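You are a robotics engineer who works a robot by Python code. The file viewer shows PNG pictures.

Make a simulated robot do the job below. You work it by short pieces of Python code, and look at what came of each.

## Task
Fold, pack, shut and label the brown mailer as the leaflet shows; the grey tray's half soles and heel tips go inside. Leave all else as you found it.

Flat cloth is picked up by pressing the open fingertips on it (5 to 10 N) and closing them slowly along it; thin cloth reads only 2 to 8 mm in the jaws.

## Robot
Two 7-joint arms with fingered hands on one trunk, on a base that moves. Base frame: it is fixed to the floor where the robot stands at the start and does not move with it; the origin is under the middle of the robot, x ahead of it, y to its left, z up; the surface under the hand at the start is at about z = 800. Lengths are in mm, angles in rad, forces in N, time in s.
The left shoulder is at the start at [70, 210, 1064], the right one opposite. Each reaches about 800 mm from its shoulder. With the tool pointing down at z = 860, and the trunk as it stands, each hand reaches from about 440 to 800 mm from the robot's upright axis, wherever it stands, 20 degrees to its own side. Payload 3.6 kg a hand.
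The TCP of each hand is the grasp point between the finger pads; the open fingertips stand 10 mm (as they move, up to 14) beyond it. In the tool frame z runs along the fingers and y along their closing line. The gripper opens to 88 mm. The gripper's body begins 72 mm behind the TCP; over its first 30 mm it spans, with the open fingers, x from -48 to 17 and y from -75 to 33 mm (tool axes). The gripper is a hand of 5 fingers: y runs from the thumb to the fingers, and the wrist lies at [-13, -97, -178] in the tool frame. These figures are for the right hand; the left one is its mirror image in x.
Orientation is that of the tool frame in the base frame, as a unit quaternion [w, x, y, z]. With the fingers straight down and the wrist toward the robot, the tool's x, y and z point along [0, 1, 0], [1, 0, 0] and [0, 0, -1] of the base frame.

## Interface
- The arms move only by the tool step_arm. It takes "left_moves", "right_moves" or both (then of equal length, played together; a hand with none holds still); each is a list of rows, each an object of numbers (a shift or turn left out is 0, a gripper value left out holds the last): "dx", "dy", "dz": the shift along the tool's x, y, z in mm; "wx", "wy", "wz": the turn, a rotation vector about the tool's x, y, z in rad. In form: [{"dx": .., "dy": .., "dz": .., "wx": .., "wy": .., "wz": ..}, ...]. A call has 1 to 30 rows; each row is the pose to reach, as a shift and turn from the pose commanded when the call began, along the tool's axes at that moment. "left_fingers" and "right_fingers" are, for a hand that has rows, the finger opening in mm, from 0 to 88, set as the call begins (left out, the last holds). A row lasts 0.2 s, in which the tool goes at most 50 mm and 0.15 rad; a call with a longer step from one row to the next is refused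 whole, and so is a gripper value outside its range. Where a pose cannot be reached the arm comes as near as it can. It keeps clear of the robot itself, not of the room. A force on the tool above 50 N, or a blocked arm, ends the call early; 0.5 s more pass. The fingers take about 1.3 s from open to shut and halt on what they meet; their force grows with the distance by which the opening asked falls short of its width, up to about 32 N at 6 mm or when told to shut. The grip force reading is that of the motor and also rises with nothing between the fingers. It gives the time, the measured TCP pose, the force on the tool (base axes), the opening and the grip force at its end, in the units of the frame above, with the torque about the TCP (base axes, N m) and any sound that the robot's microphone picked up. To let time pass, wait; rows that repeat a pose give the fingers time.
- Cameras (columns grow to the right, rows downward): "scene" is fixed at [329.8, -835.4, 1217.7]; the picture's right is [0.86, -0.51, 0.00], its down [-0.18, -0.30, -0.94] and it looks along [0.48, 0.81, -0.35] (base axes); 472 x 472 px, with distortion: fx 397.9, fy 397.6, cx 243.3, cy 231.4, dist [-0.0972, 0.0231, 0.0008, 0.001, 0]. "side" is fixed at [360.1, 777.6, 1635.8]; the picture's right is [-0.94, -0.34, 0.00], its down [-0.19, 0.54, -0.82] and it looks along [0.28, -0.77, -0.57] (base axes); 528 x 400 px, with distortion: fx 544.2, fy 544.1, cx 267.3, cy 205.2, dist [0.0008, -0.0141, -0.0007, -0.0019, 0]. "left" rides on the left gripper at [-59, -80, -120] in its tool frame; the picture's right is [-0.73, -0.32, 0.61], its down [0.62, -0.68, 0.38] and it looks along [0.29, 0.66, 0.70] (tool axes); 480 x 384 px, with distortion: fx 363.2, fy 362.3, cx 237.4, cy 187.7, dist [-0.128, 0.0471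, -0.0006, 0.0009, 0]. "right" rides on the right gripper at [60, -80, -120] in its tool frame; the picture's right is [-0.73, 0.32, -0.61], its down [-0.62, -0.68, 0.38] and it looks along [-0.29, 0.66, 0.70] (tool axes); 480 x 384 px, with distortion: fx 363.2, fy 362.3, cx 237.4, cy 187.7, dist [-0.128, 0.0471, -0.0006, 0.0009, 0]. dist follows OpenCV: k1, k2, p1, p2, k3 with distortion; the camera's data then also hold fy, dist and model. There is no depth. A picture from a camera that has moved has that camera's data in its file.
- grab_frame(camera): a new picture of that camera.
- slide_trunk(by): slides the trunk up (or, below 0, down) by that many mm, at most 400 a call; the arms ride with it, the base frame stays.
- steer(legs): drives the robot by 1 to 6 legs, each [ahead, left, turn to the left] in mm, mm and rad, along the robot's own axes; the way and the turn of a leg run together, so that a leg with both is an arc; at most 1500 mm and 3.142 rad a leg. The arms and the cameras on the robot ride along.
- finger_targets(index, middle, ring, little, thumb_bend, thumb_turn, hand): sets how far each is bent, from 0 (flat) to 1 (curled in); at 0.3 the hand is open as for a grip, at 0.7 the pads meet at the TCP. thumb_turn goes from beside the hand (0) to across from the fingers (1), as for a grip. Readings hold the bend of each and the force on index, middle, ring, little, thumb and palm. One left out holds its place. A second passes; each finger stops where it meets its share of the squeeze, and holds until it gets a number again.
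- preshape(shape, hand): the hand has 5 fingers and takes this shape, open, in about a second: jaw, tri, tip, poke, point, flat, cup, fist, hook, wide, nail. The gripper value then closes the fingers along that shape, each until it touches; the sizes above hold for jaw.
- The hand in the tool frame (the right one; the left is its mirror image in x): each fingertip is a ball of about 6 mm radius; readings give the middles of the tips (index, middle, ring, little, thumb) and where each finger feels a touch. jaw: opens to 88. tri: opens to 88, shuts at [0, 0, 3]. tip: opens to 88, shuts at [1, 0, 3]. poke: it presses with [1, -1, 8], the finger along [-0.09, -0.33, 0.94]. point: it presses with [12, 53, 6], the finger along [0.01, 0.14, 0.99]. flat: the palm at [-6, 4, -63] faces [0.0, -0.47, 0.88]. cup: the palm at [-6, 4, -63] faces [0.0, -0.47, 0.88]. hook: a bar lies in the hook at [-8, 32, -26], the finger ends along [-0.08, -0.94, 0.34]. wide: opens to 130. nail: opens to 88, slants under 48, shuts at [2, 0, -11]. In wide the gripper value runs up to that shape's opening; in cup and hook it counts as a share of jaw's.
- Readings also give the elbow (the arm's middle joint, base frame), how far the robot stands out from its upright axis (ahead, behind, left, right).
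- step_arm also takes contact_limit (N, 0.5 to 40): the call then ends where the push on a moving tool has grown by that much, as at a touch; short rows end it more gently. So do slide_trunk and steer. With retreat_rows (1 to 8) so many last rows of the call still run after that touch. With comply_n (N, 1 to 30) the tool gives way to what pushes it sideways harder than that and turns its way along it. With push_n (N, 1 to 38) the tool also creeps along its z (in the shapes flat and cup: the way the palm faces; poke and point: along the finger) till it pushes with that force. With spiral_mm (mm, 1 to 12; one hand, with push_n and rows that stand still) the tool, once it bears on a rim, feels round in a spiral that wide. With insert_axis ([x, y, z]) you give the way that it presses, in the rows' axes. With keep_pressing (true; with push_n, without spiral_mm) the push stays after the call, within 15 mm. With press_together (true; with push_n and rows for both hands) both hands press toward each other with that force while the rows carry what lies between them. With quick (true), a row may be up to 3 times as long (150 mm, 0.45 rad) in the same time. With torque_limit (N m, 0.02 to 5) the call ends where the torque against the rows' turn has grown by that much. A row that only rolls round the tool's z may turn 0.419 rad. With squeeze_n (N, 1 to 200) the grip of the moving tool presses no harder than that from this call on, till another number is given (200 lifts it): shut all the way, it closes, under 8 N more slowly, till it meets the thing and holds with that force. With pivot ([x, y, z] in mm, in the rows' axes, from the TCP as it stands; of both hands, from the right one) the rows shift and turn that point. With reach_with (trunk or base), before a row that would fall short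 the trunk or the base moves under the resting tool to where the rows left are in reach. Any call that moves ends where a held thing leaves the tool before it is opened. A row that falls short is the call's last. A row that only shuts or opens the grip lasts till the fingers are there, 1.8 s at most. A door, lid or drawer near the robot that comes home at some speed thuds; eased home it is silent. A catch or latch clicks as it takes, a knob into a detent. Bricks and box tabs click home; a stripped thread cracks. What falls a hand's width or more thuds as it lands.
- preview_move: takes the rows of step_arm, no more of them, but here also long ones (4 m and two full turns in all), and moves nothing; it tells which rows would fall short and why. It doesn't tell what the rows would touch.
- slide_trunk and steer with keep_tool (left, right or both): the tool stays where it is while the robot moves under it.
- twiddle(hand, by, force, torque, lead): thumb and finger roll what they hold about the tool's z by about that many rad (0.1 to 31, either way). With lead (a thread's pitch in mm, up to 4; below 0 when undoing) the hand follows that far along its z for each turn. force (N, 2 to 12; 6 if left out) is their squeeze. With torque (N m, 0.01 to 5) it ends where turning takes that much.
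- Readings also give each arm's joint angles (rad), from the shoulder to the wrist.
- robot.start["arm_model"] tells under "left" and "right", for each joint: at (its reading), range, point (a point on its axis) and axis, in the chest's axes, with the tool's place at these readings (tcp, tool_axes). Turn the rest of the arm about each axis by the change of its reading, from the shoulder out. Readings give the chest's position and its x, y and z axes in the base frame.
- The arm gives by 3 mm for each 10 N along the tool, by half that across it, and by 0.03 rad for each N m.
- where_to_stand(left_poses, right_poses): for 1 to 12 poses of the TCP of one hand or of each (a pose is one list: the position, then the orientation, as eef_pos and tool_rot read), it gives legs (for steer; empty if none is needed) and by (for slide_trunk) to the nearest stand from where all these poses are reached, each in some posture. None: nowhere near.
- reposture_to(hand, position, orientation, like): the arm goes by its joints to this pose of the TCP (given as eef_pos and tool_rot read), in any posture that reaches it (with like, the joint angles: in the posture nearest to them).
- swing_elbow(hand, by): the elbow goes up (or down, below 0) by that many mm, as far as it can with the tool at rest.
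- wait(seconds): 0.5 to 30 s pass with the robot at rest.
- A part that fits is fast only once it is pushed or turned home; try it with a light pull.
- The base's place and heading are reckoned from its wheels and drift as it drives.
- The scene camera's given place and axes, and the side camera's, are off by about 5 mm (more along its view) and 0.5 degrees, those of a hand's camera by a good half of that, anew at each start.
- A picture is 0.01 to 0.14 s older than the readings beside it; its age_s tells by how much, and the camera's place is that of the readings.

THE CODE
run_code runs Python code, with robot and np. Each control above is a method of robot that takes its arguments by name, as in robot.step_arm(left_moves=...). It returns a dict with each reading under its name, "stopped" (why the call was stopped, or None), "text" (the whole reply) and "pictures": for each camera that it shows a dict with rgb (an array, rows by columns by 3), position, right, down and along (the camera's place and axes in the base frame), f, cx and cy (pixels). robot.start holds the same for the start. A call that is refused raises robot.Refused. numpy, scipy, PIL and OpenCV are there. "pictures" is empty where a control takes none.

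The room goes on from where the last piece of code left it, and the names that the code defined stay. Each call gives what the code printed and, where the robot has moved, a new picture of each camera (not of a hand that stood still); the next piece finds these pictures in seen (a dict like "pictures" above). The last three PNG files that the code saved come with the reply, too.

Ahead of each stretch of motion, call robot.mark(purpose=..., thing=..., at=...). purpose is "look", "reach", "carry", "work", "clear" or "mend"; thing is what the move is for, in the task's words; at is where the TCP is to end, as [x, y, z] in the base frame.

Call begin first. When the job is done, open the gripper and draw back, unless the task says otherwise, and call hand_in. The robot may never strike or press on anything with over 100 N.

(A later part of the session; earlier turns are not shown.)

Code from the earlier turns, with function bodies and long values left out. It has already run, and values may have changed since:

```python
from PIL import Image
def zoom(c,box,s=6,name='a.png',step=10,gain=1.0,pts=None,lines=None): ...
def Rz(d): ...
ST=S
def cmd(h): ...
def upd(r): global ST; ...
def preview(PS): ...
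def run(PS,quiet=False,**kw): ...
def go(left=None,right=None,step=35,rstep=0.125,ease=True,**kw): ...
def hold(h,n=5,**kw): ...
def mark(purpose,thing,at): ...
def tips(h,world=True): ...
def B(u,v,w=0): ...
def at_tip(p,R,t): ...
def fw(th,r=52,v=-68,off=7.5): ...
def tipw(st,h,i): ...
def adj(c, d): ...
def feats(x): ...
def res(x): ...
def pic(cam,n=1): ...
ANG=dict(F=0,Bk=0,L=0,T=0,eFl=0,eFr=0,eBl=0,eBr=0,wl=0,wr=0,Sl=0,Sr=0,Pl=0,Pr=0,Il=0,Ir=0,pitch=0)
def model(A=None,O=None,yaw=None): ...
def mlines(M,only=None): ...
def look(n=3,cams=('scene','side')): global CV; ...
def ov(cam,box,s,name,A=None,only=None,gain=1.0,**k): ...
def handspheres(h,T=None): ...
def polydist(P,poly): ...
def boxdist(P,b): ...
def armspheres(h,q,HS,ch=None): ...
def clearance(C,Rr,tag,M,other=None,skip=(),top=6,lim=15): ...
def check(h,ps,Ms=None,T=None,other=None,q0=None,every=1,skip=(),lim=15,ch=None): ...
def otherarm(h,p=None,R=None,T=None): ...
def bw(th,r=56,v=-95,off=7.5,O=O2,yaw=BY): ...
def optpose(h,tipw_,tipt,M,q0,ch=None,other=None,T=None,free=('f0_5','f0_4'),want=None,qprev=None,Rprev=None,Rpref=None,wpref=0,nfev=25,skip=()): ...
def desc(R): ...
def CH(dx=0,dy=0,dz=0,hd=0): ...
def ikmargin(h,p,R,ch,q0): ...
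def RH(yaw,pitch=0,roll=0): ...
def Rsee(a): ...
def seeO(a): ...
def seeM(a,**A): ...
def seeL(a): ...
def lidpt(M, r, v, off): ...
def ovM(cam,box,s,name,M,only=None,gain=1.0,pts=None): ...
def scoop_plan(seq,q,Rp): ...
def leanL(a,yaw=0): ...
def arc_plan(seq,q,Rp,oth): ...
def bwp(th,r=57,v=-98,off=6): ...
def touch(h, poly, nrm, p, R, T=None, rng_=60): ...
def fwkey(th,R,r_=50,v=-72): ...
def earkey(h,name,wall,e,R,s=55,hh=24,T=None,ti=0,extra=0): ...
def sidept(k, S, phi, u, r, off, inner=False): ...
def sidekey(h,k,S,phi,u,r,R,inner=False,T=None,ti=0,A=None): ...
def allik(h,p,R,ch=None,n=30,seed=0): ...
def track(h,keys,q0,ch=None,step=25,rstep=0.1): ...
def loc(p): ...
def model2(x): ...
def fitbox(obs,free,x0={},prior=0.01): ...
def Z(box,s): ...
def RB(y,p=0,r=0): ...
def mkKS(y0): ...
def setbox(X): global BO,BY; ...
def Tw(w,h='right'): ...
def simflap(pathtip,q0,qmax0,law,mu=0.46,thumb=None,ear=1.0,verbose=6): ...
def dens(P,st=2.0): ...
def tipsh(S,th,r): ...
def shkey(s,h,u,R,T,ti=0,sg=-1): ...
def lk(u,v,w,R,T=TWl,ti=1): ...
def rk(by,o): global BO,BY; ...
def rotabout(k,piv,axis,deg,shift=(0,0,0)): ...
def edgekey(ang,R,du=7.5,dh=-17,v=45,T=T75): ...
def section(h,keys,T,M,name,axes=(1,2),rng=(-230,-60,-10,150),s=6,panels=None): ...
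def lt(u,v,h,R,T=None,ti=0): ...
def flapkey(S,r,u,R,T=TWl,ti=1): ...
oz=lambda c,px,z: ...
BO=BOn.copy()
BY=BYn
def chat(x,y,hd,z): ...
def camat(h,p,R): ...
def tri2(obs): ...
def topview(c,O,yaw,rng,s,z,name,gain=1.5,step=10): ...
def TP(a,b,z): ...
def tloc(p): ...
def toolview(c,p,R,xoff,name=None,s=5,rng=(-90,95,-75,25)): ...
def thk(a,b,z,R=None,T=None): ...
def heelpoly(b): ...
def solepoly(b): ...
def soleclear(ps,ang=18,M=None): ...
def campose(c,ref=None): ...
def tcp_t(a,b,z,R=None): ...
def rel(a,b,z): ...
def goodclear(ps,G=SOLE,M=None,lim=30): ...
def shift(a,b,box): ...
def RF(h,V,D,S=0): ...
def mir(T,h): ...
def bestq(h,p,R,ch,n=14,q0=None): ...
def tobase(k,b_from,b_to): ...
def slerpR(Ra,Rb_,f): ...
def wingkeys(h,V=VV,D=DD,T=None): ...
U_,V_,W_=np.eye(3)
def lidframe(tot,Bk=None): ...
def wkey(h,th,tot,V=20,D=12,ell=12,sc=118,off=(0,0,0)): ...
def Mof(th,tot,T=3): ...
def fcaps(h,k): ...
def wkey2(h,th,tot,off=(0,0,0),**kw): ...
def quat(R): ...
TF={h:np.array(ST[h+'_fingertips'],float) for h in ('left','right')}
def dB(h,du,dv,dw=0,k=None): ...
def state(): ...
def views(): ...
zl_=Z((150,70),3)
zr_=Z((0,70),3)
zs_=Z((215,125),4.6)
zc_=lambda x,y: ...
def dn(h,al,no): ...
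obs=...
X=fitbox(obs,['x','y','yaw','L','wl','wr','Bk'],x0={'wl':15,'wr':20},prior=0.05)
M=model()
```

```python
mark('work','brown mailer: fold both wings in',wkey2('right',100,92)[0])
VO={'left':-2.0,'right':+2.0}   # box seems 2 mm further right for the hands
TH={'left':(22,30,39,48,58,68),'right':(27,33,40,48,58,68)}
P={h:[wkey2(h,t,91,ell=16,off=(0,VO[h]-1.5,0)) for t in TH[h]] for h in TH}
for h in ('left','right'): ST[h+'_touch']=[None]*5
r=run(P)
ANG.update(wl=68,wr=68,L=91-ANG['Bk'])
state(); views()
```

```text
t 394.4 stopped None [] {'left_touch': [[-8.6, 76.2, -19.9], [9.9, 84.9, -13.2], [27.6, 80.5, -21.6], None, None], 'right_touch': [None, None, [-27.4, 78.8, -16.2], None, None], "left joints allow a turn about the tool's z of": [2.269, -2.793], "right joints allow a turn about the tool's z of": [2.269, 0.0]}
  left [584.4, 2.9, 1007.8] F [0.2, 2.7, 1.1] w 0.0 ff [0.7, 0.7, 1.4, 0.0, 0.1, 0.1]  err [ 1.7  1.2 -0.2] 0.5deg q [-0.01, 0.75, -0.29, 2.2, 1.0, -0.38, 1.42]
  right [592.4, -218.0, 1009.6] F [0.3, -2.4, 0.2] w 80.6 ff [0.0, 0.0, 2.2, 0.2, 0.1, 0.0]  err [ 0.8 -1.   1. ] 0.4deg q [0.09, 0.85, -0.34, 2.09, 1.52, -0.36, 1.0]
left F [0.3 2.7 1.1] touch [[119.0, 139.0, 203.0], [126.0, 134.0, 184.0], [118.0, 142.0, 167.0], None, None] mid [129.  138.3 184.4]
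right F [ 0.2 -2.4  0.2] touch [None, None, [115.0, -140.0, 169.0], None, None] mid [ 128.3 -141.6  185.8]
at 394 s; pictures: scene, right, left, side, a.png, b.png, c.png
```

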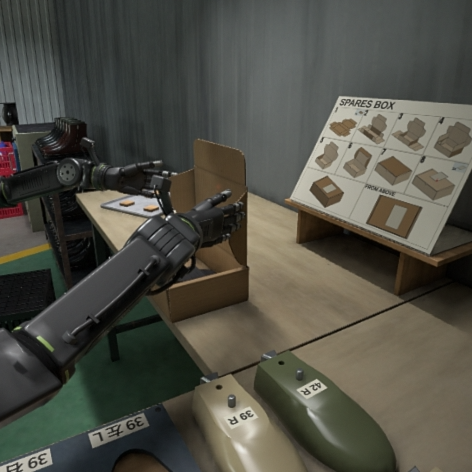

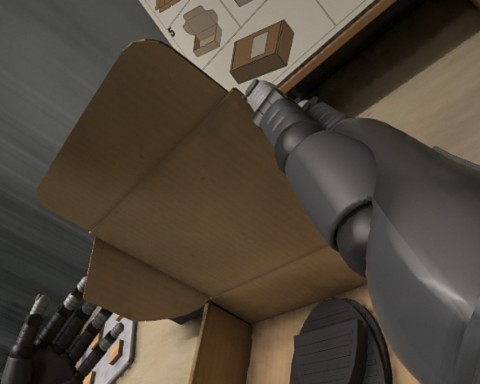

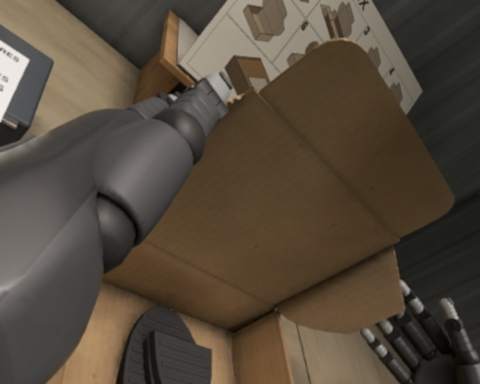

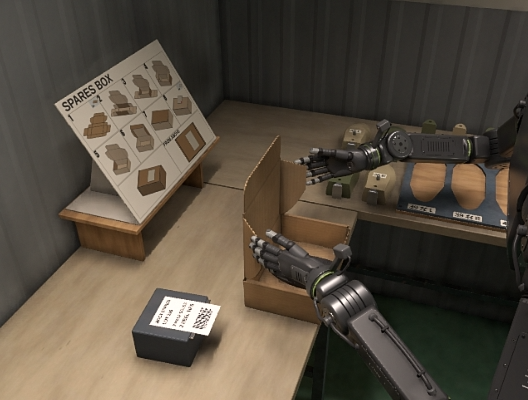

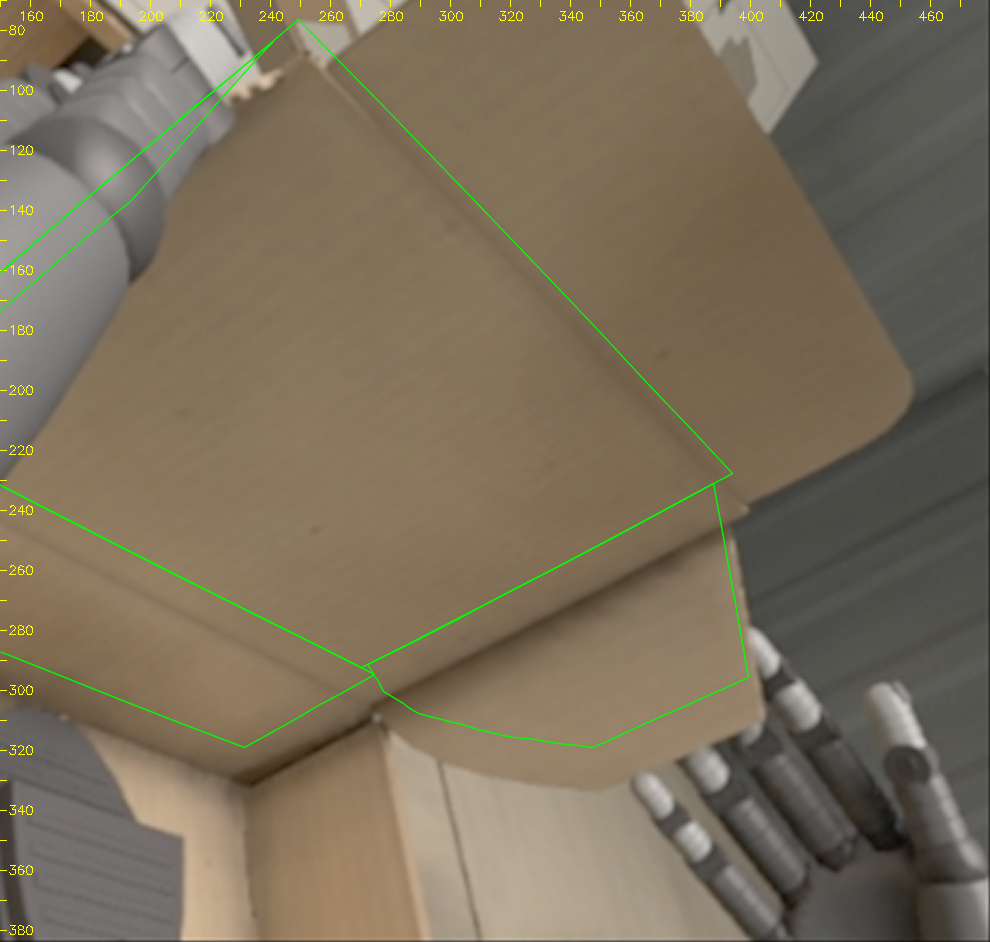

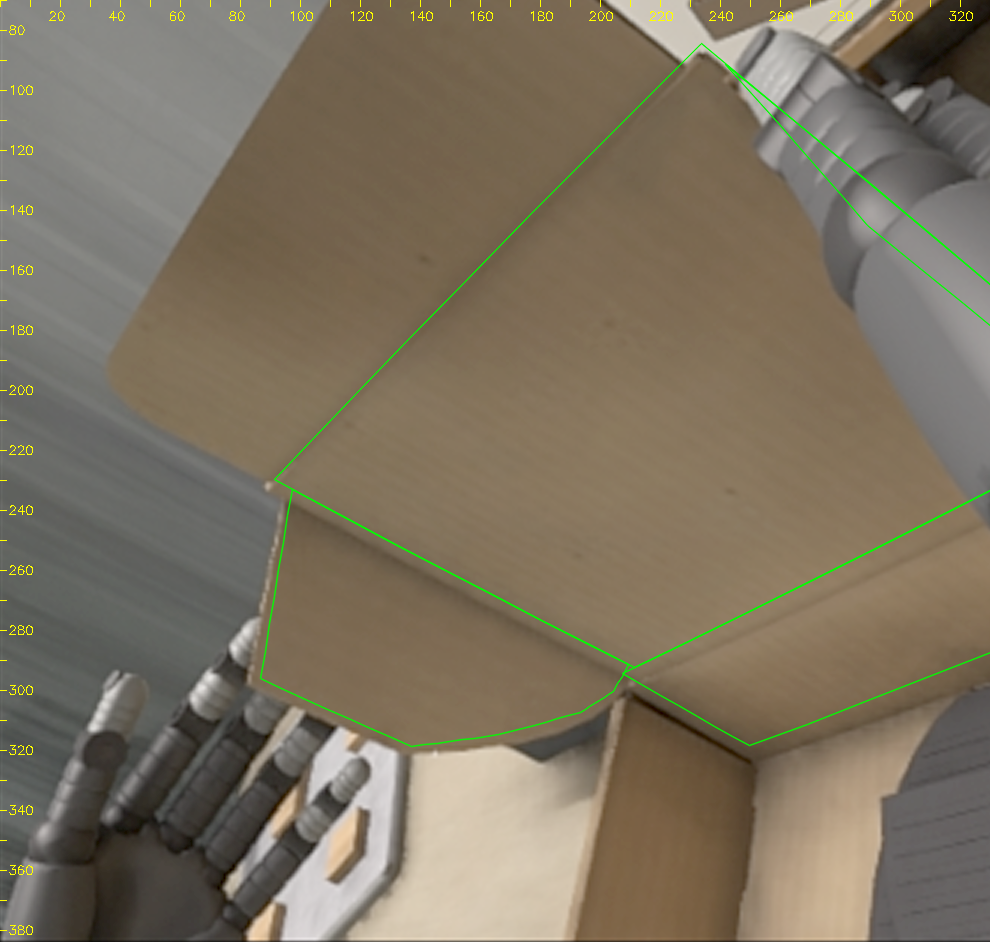

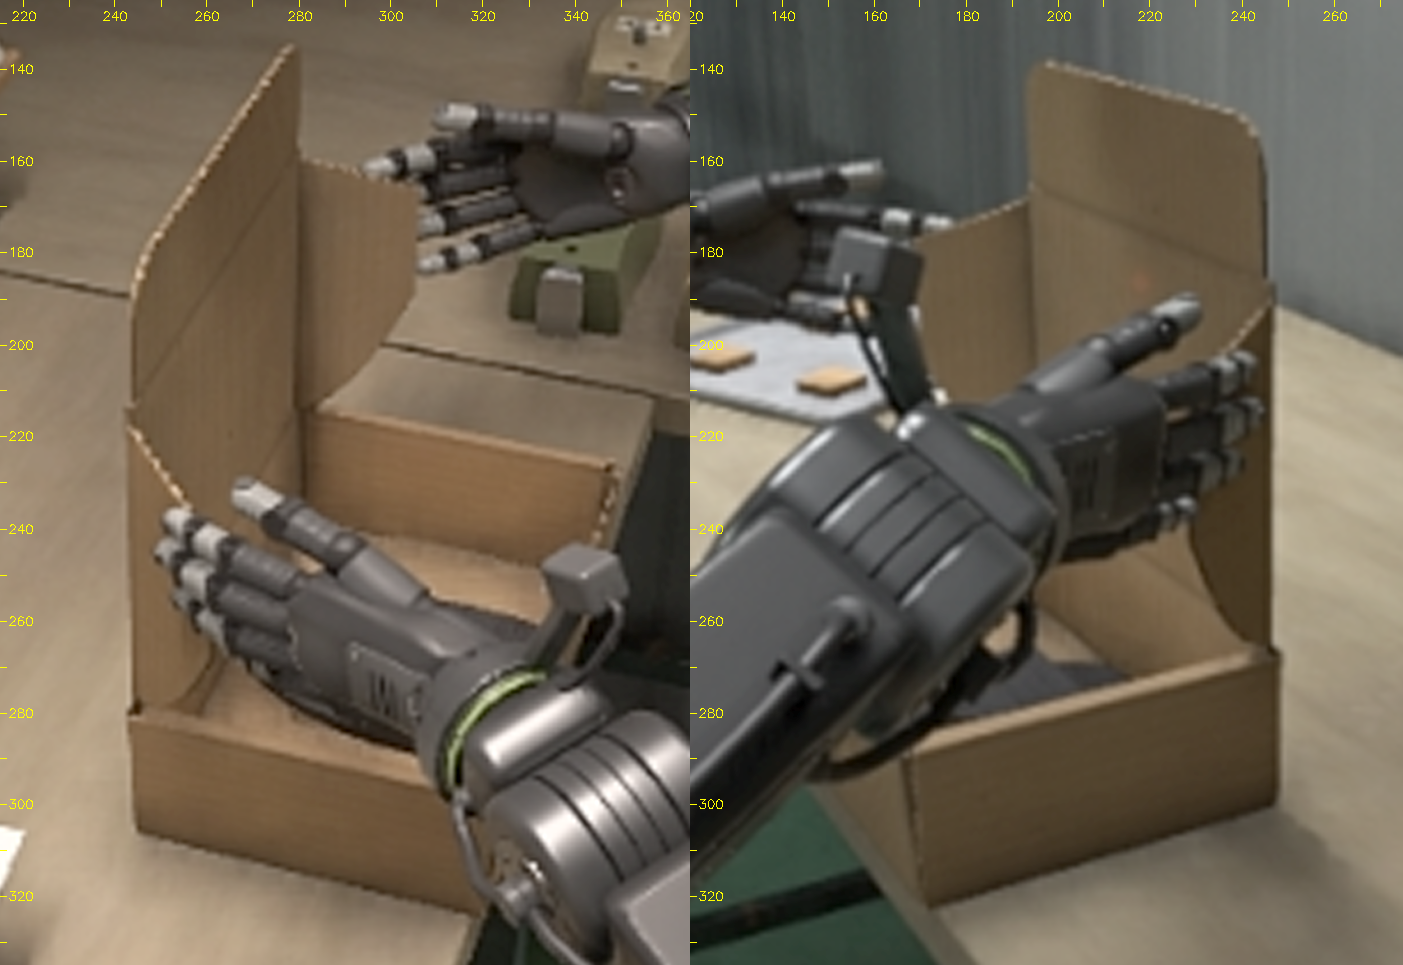

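```python
obs=[('left','wr',5,zl_(765,719)),('left','L',1,zl_(306,57)),('left','L',2,zl_(747,511)),('left','Bk',2,zl_(378,717)),('left','wr',4,zl_(600,790)),
('right','wl',5,zr_(250,682)),('right','L',1,zr_(268,487)),('right','L',2,zr_(702,52)),('right','Bk',1,zr_(625,688)),
('side','F',2,zs_(618,463)),('side','base',1,zs_(137,831)),('side','wr',5,zs_(416,198)),('scene','base',3,zc_(922,906)),('scene','base',2,zc_(1276,800)),('scene','wr',4,zc_(1190,533))]
X=fitbox(obs,['x','y','yaw','L','wl','wr','Bk'],prior=0.05); setbox(X); M=model()
state()
for h in ('left','right'):
    print('   edge',loc(M['w'+h[0]][4]).round(1),loc(M['w'+h[0]][5]).round(1),[loc(t).round(1) for t in tips(h)[:3]])
    s=1 if h=='left' else -1; oL,dL,nL=lidframe(ANG['Bk']+ANG['L']); t=np.radians(ANG['w'+h[0]]); e=s*V_*np.cos(t)+nL*np.sin(t); o=s*V_*np.sin(t)-nL*np.cos(t)
    print('   tips in wing (d,s,out)',[np.round([(loc(p)-oL-s*115*V_)@a for a in (e,dL,o)],1) for p in tips(h)[:3]])
```

```text
{'x': 529.1, 'y': -108.8, 'yaw': 1.2, 'L': 7.6, 'wl': 52.8, 'wr': 67.7, 'Bk': 83.7}
[[0.1, -0.4], [1.2, -0.6], [0.5, -0.4], [0.9, -1.5], [0.7, -0.8], [0.2, 0.2], [0.4, 0.6], [0.6, 1.1], [0.1, -0.3], [-0.0, 1.0], [0.3, -0.2], [0.0, -0.7], [0.6, -0.1], [-0.4, -0.1], [-0.7, 0.1]]
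left F [0.3 2.7 1.1] touch [[130.0, 143.0, 203.0], [137.0, 138.0, 184.0], [129.0, 145.0, 167.0], None, None] mid [140.1 142.1 184.4]
right F [ 0.2 -2.4  0.2] touch [None, None, [132.0, -137.0, 169.0], None, None] mid [ 145.5 -137.7  185.8]
   edge [121.  151.9 141. ] [119.7 151.9 199.9] [array([135.9, 145.7, 204.1]), array([140.1, 142.1, 184.4]), array([130.8, 148.4, 167.2])]
   tips in wing (d,s,out) [array([ 44.3, 134.7,   4.9]), array([ 39.1, 115. ,   4.3]), array([50.7, 98. ,  3.5])]
   edge [ 113.2 -138.1  140.8] [ 111.8 -138.1  199.8] [array([ 139. , -141.6,  206.5]), array([ 145.5, -137.7,  185.8]), array([ 134.8, -140.7,  168.3])]
   tips in wing (d,s,out) [array([ 37.1, 137.1,  13.6]), array([ 30. , 116.2,  12.2]), array([41.4, 99. , 10.8])]
at 394 s; pictures: none, as the robot has not moved
```

```python
for h in ('left','right'): ST[h+'_touch']=[None]*5
FL=[(-2,-6),(-3,-12),(-3.5,-18),(-3.5,-24),(-3,-29.5)]; FR=[(-1,-4),(-1.5,-8),(-1.5,-12),(-1,-16),(-0.5,-19)]
r=run({'left':[dB('left',*a) for a in FL],'right':[dB('right',*a) for a in FR]})
ANG.update(wl=100,wr=100,Bk=86.5,L=3.5)
state(); views()
```

```text
t 396.1 stopped None [] {'left_touch': [None, [9.0, 90.2, -13.6], None, None, None], 'right_touch': [None, [-8.1, 89.9, -12.1], [-27.0, 80.0, -13.2], None, None], "left joints allow a turn about the tool's z of": [2.443, -2.967], "right joints allow a turn about the tool's z of": [2.443, 0.0]}
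  left [580.6, -26.6, 1009.6] F [1.4, 2.9, -0.3] w 80.6 ff [0.2, 1.9, 0.2, 0.0, 0.0, 0.0]  err [0.3 1.2 1.6] 0.5deg q [-0.0, 0.62, -0.3, 2.22, 0.85, -0.48, 1.46]
  right [591.9, -200.5, 1008.9] F [0.8, -3.1, 0.7] w 80.6 ff [0.0, 0.8, 1.9, 0.0, 0.0, 0.0]  err [ 1.2 -2.5  0.3] 0.4deg q [0.11, 0.8, -0.38, 2.1, 1.35, -0.37, 1.13]
left F [ 1.5  2.9 -0.3] touch [None, [138.0, 110.0, 186.0], None, None, None] mid [137.2 114.  185.9]
right F [ 0.7 -3.1  0.7] touch [None, [147.0, -116.0, 186.0], [134.0, -116.0, 169.0], None, None] mid [ 144.3 -121.4  186. ]
at 396 s; pictures: scene, right, left, side, a.png, b.png, c.png
```

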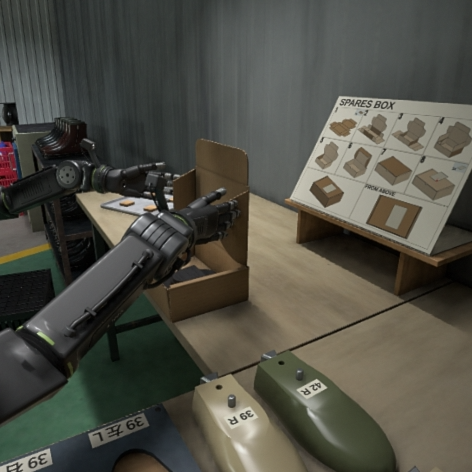

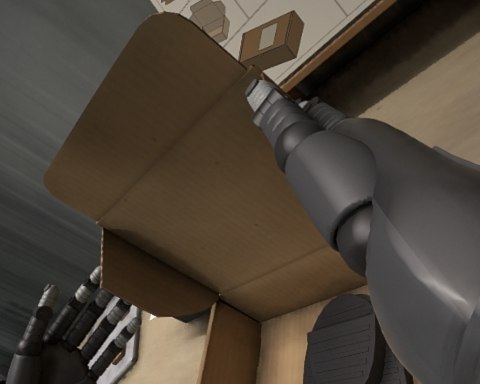

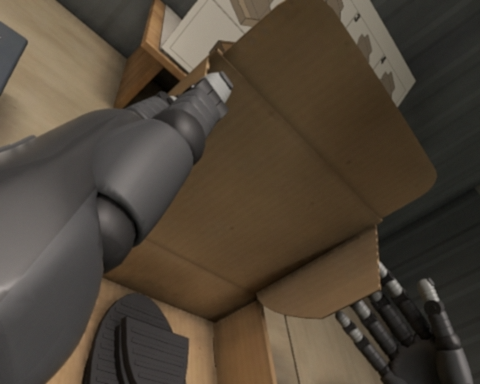

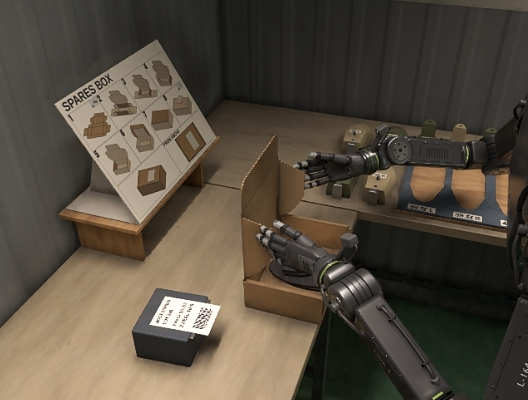

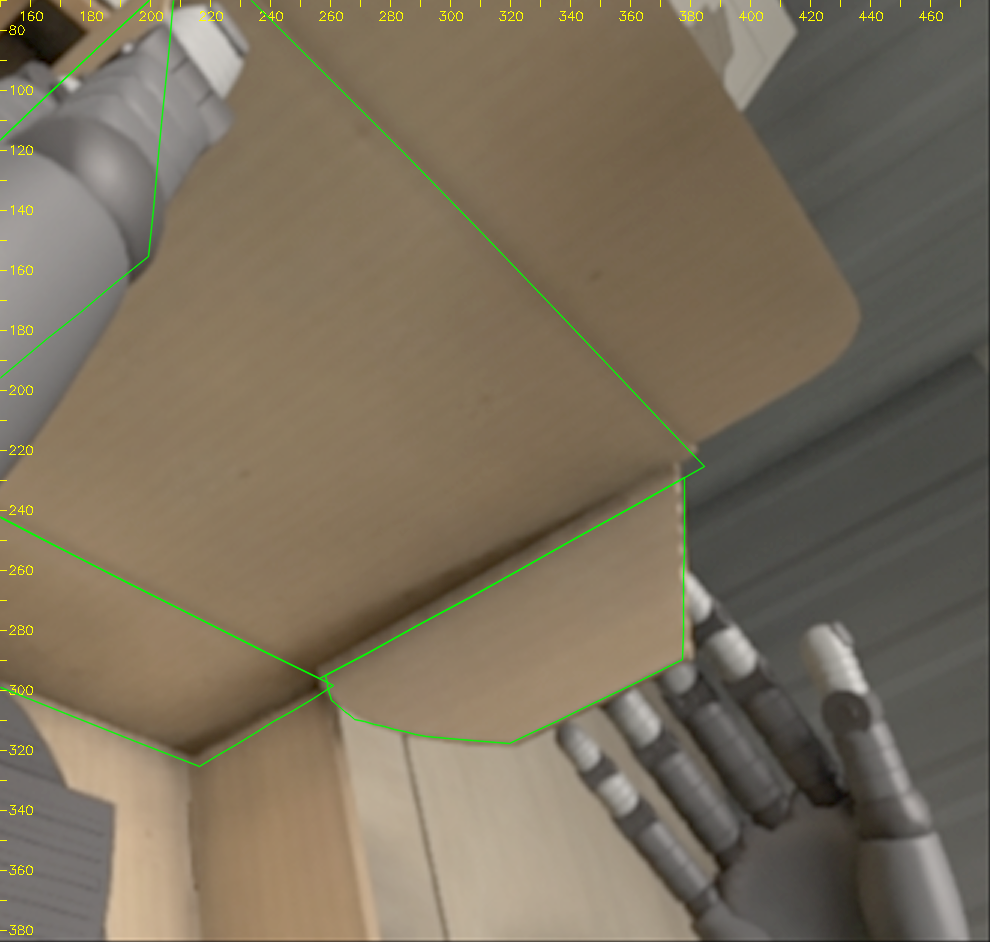

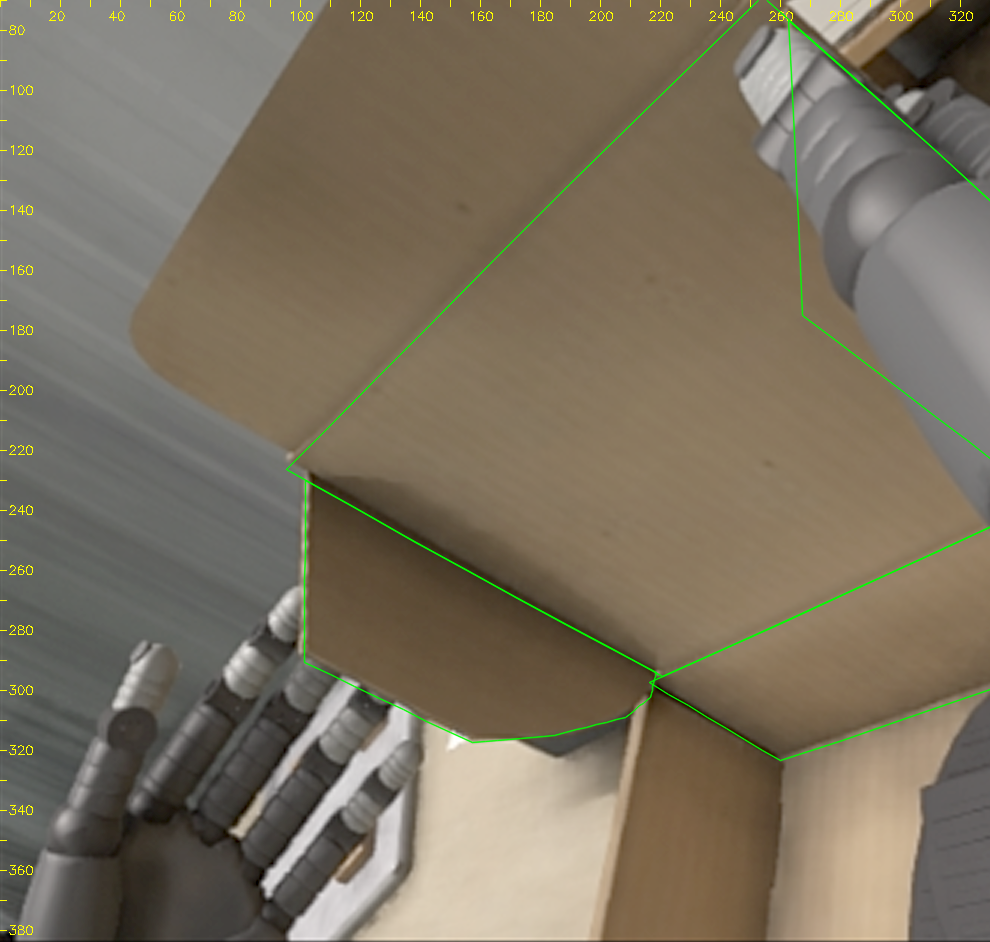

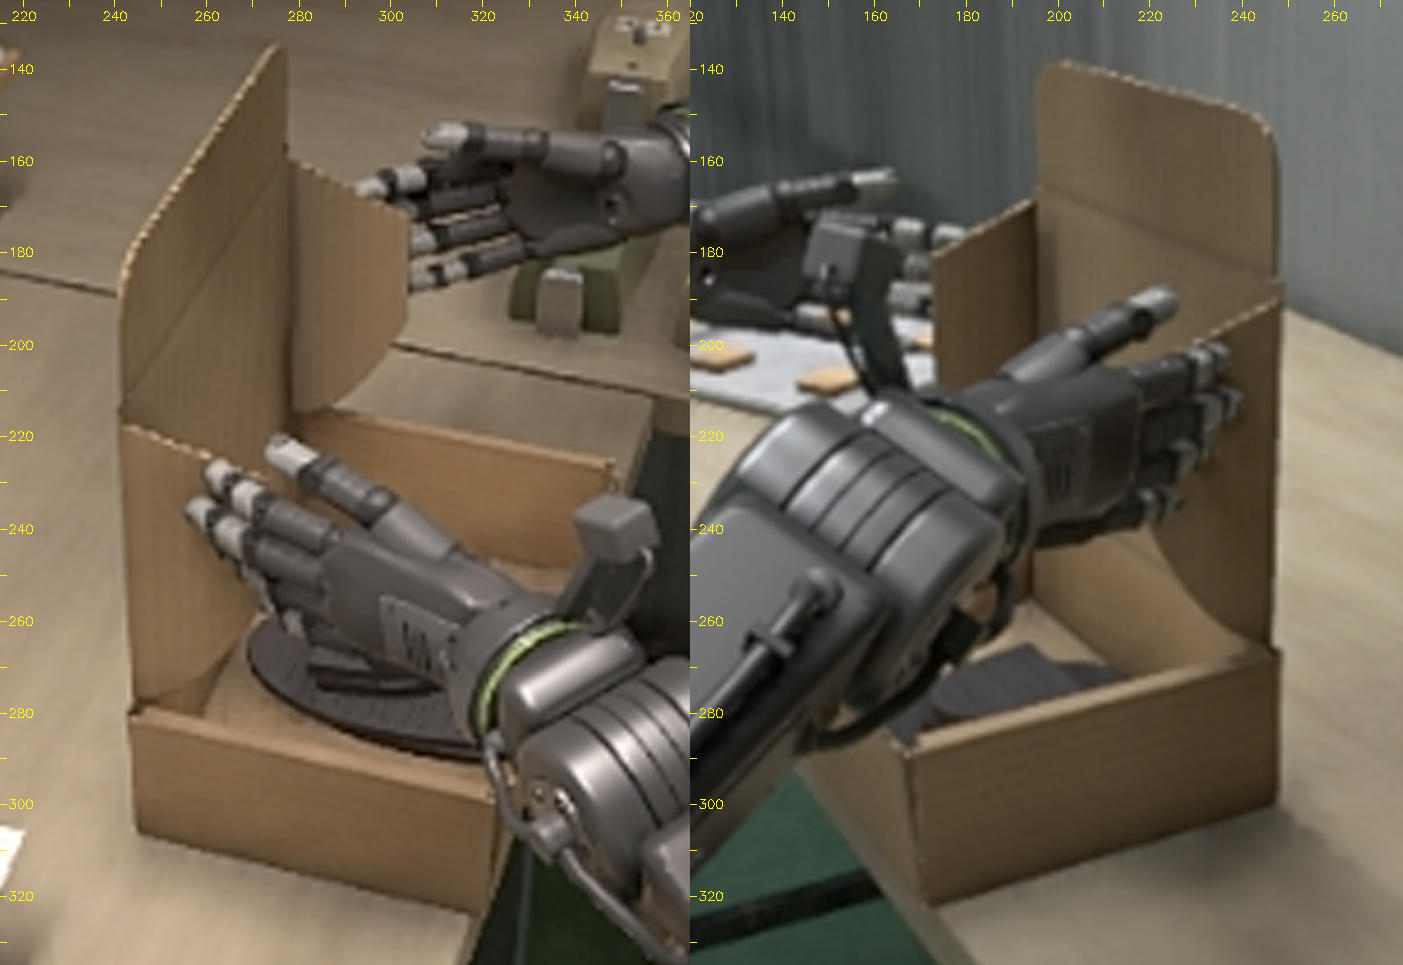

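```python
obs=[('left','wr',5,zl_(692,657)),('left','L',2,zl_(694,448)),('left','wr',4,zl_(512,742)),
('right','wl',5,zr_(300,652)),('right','L',1,zr_(290,457)),('right','wl',4,zr_(472,741)),
('side','F',2,zs_(617,463)),('side','base',1,zs_(137,831)),('side','wr',5,zs_(407,212)),('side','wr',4,zs_(407,322)),('side','L',1,zs_(120,411)),('side','L',2,zs_(290,150)),('side','base',0,zs_(483,913)),
('scene','base',3,zc_(922,906)),('scene','base',2,zc_(1276,801)),('scene','wl',5,zc_(935,254)),('scene','L',1,zc_(1036,188)),('scene','L',2,zc_(1280,281))]
X=fitbox(obs,['x','y','yaw','L','wl','wr','Bk'],prior=0.05); setbox(X); M=model()
def inwing():
  for h in ('left','right'):
    s=1 if h=='left' else -1; oL,dL,nL=lidframe(ANG['Bk']+ANG['L']); t=np.radians(ANG['w'+h[0]]); e=s*V_*np.cos(t)+nL*np.sin(t); o=s*V_*np.sin(t)-nL*np.cos(t)
    print(h,'tips in wing (d,s,out)',[np.round([(loc(p)-oL-s*115*V_)@a for a in (e,dL,o)],1) for p in tips(h)[:4]])
inwing(); state()
a=zoom(CV['side'],(230,140,340,320),5.5,None,gain=1.3,lines=mlines(M,('wl','wr','Il','Ir'))); b=zoom(CV['scene'],(160,150,265,330),5.5,None,gain=1.3,lines=mlines(M,('wl','wr','Il','Ir')))
Image.fromarray(np.hstack([a,b])).save('c.png')
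```

```text
{'x': 529.3, 'y': -108.8, 'yaw': 1.3, 'L': 0.0, 'wl': 101.1, 'wr': 95.4, 'Bk': 88.3}
[[0.1, 0.1], [0.7, 1.3], [1.1, 0.5], [0.3, 0.1], [-0.1, 0.8], [-0.3, -0.2], [0.0, 1.0], [0.2, -0.2], [-0.2, 1.6], [-0.4, -0.0], [-0.4, -0.1], [-0.4, -0.9], [0.2, 0.3], [0.8, -0.1], [-0.3, -0.4], [-0.0, -0.1], [0.1, -1.0], [0.4, 0.3]]
left tips in wing (d,s,out) [array([ 38.8, 134.1,   6.9]), array([ 31.3, 114.5,   5. ]), array([43.2, 98. ,  6.7]), array([61.7, 81.7, 19.2])]
right tips in wing (d,s,out) [array([ 30.7, 133.5,  11.3]), array([ 24.2, 114.9,   8.9]), array([36.3, 97.9,  9. ]), array([52.4, 80.1, 22.4])]
left F [ 1.5  2.9 -0.3] touch [None, [138.0, 110.0, 186.0], None, None, None] mid [137.1 113.9 185.9]
right F [ 0.7 -3.1  0.7] touch [None, [146.0, -117.0, 186.0], [134.0, -117.0, 169.0], None, None] mid [ 143.9 -121.6  186. ]
at 396 s; pictures: c.png
```

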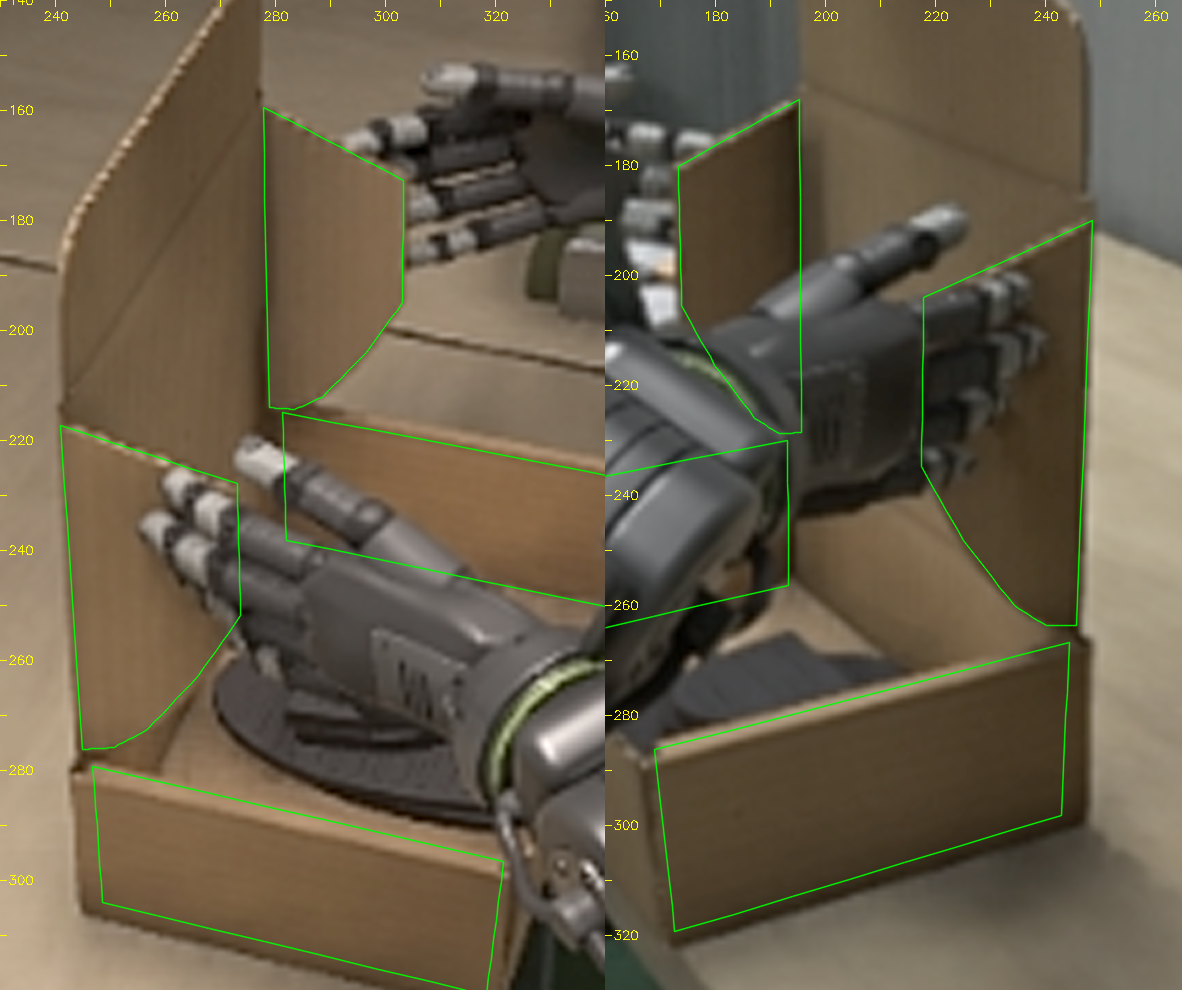

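```python
oL,dL,nL=lidframe(ANG['Bk']+ANG['L']); TOT1=ANG['Bk']+ANG['L']
LK={}
for h in ('left','right'):
    t=loc(tips(h)[1]); LK[h]=((t-oL)@dL,(t-oL)@nL,cmd(h),t.copy())
def lowkey(h,tot,du=0,dv=0,dw=0):
    a,n,k0,t0=LK[h]; o,d_,n_=lidframe(tot); p=o+a*d_+n*n_; return dB(h,p[0]-t0[0]+du,dv,p[2]-t0[2]+dw,k0)
mark('work','brown mailer: lower the lid with the wings inside the walls',lowkey('right',138,28)[0])
TT=[(TOT1+3,0,0.3),(TOT1+8,1,0.7),(TOT1+14,3,1),(TOT1+20,5,1),(TOT1+25,7,1)]
for h in ('left','right'): ST[h+'_touch']=[None]*5
r=run({'left':[lowkey('left',t,du,0,-2*f) for t,du,f in TT],'right':[lowkey('right',t,du,-2.5*f,-2*f) for t,du,f in TT]})
ANG.update(Bk=87,L=TOT1+25-87,wr=100); BO=BO+Rz(BY)@[7,0,0]
state(); look(4,('scene','side','left','right'))
a=zoom(CV['side'],(230,130,380,330),4.8,None,gain=1.3,lines=mlines(model(),('L','base'))); b=zoom(CV['scene'],(130,130,275,330),4.8,None,gain=1.3,lines=mlines(model(),('L','base')))
Image.fromarray(np.hstack([a,b])).save('c.png')
ov('left',(0,0,480,384),2,'a.png',only=('wr','L','Bk'),gain=1.7); ov('right',(0,0,480,384),2,'b.png',only=('wl','L','Bk'),gain=1.7)
```

```text
t 397.8 stopped None [] {'left_touch': [None, [8.7, 88.3, -10.3], None, None, None], 'right_touch': [None, [-8.6, 88.7, -12.7], None, None, None], "left joints allow a turn about the tool's z of": [6.283, -3.142], "right joints allow a turn about the tool's z of": [2.618, 0.0]}
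  left [539.6, -27.9, 983.6] F [-0.5, 2.5, 1.6] w 0.0 ff [0.1, 1.5, 0.0, 0.1, 0.0, 0.0]  err [-1.6  0.8  0.4] 0.5deg q [-0.17, 0.64, -0.3, 2.29, 0.82, -0.38, 1.41]
  right [550.6, -199.2, 985.8] F [0.2, -2.6, 0.6] w 0.0 ff [0.0, 2.0, 0.1, 0.1, 0.1, 0.0]  err [-0.3 -2.7 -0.8] 0.3deg q [-0.05, 0.85, -0.37, 2.19, 1.36, -0.27, 1.06]
left F [-0.4  2.5  1.6] touch [None, [89.0, 106.0, 160.0], None, None, None] mid [ 87.5 109.2 160.7]
right F [ 0.1 -2.6  0.6] touch [None, [97.0, -115.0, 163.0], None, None, None] mid [  95.7 -118.3  160.9]
at 398 s; pictures: scene, right, left, side, c.png, a.png, b.png
```

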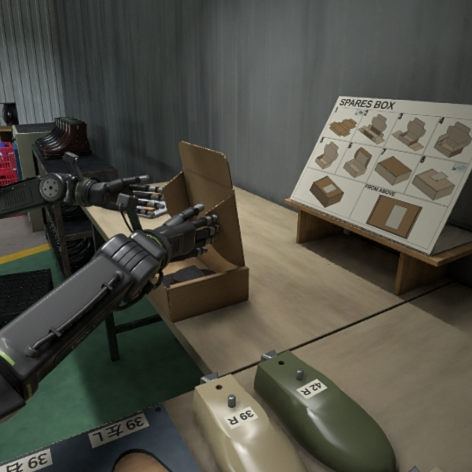

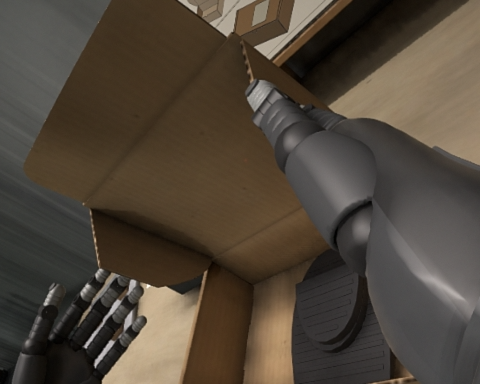

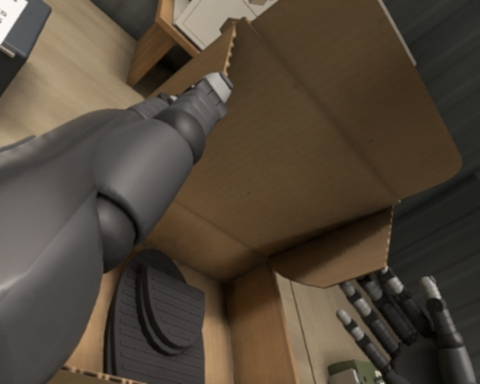

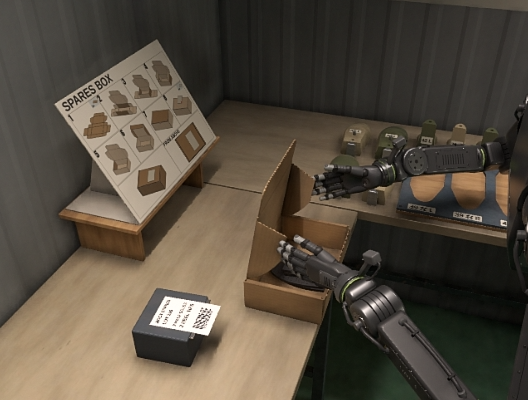

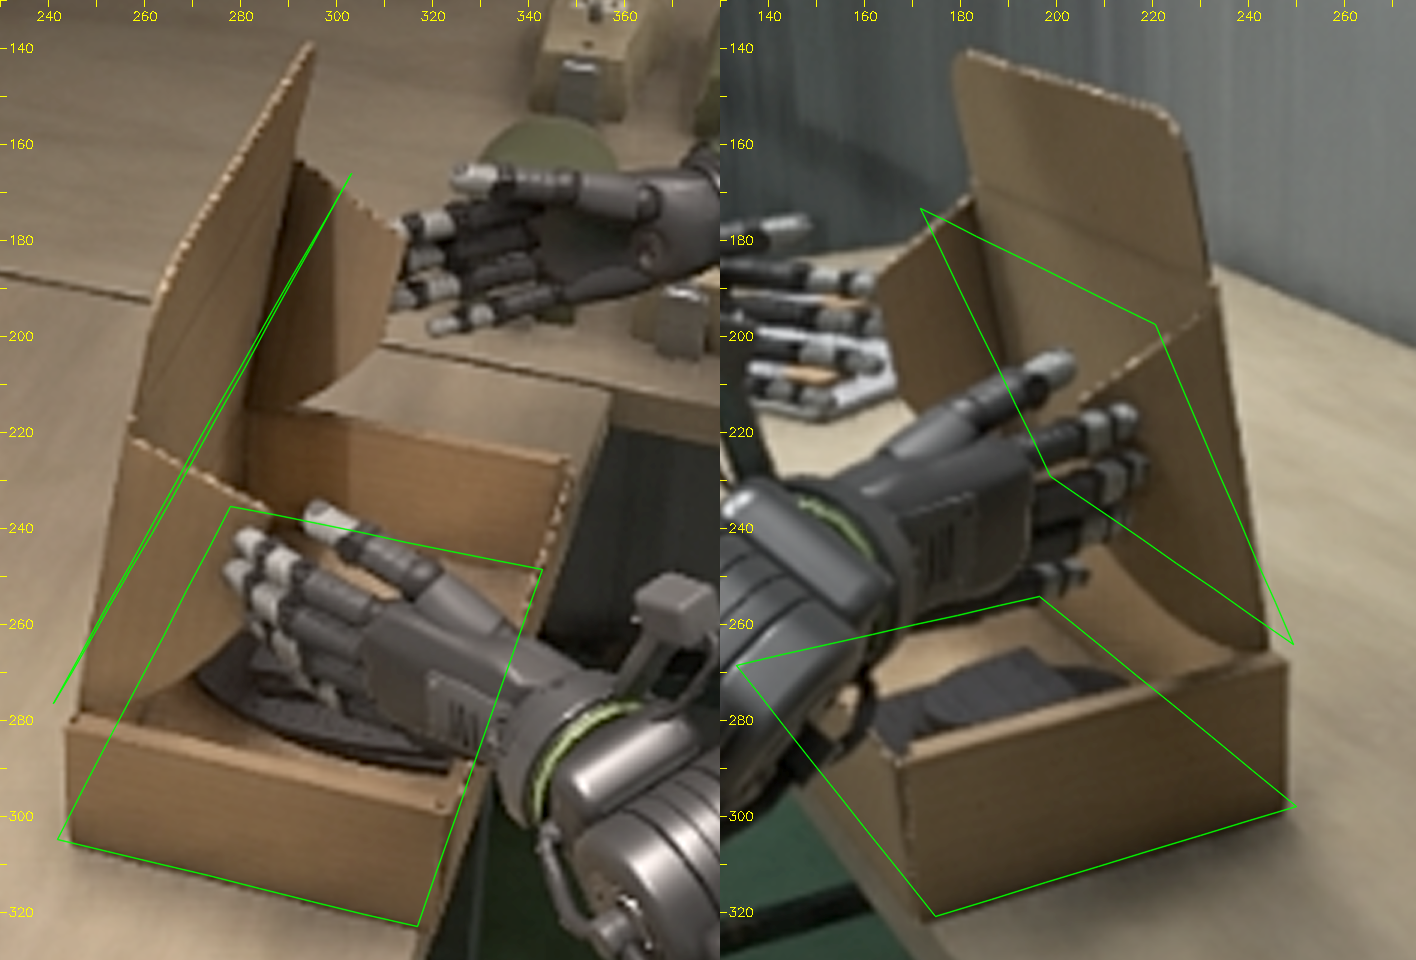

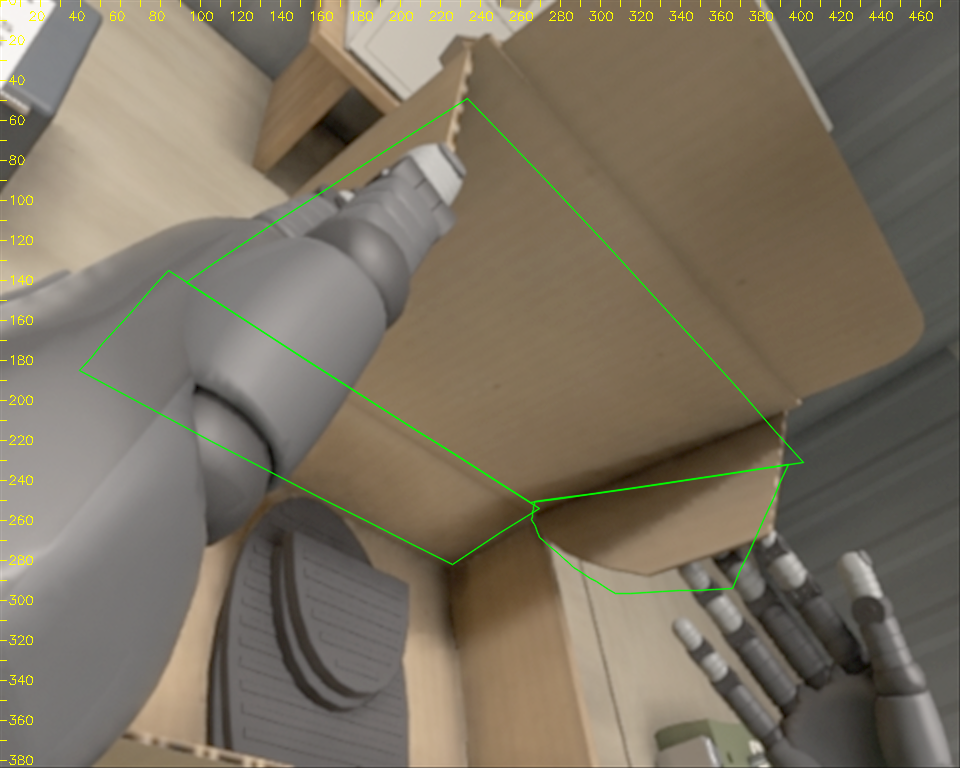

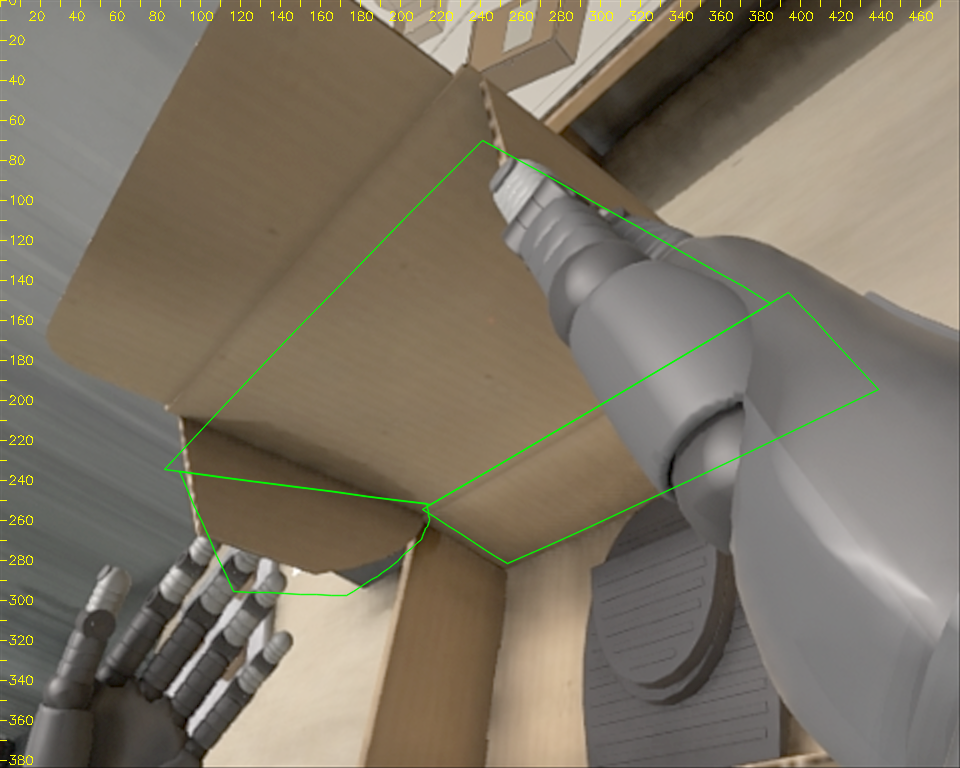

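```python
look(12,('scene','side','left','right')); V17=dict(CV)
a=zoom(CV['left'],(240,215,330,305),6,None,gain=2.0); b=zoom(CV['right'],(150,220,240,310),6,None,gain=2.0)
c=zoom(CV['side'],(235,245,295,305),9,None,gain=1.3); d=zoom(CV['scene'],(200,230,260,290),9,None,gain=1.5)
Image.fromarray(np.vstack([np.hstack([a,b]),np.hstack([c,d])])).save('a.png')
zs_=Z((230,130),4.8); zc_=lambda x,y: Z((130,130),4.8)(x-720,y); z2=Z((0,0),2)
obs=[('left','L',2,z2(798,403)),('left','L',1,z2(490,38)),('left','wr',5,z2(773,532)),('left','wr',4,z2(651,573)),('right','L',1,z2(167,407)),('right','L',2,z2(466,66)),('right','wl',5,z2(199,538)),
('side','F',2,zs_(573,458)),('side','base',1,zs_(70,844)),('side','wr',5,zs_(403,237)),('side','wr',4,zs_(383,341)),('side','L',1,zs_(130,425)),('side','wl',5,zs_(272,514)),
('scene','base',3,zc_(916,921)),('scene','base',2,zc_(1286,811)),('scene','wl',5,zc_(878,272)),('scene','L',2,zc_(1216,283))]
X=fitbox(obs,['x','y','yaw','L','wl','wr','Bk'],x0={'L':13,'x':529},prior=0.05); setbox(X); inwing(); state()
```

```text
{'x': 529.5, 'y': -109.6, 'yaw': 1.4, 'L': 7.2, 'wl': 99.0, 'wr': 98.1, 'Bk': 91.4}
[[0.4, 0.7], [-0.3, -0.3], [-0.4, 0.3], [0.2, 0.3], [0.1, 1.0], [0.2, 0.6], [-0.4, -0.0], [-0.3, 1.0], [0.5, -0.6], [0.1, 0.4], [-0.7, -0.2], [-0.4, -0.6], [-0.6, -1.0], [0.7, 0.1], [-0.6, -0.1], [-0.9, 0.1], [0.7, 0.6]]
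left tips in wing (d,s,out) [array([ 55.1, 118.9,   8.3]), array([53.2, 99.2,  3.4]), array([64.3, 83.7, 10.3]), array([87.1, 71.6, 21.2])]
right tips in wing (d,s,out) [array([ 45.9, 120. ,  12.8]), array([44.4, 98.3,  8.9]), array([55.4, 84. , 13.6]), array([76.5, 70.9, 25.4])]
left F [-0.4  2.5  1.6] touch [None, [96.0, 106.0, 160.0], None, None, None] mid [ 94.5 110.  160.7]
right F [ 0.1 -2.6  0.6] touch [None, [103.0, -114.0, 163.0], None, None, None] mid [ 102.5 -117.6  160.9]
at 398 s; pictures: a.png
```

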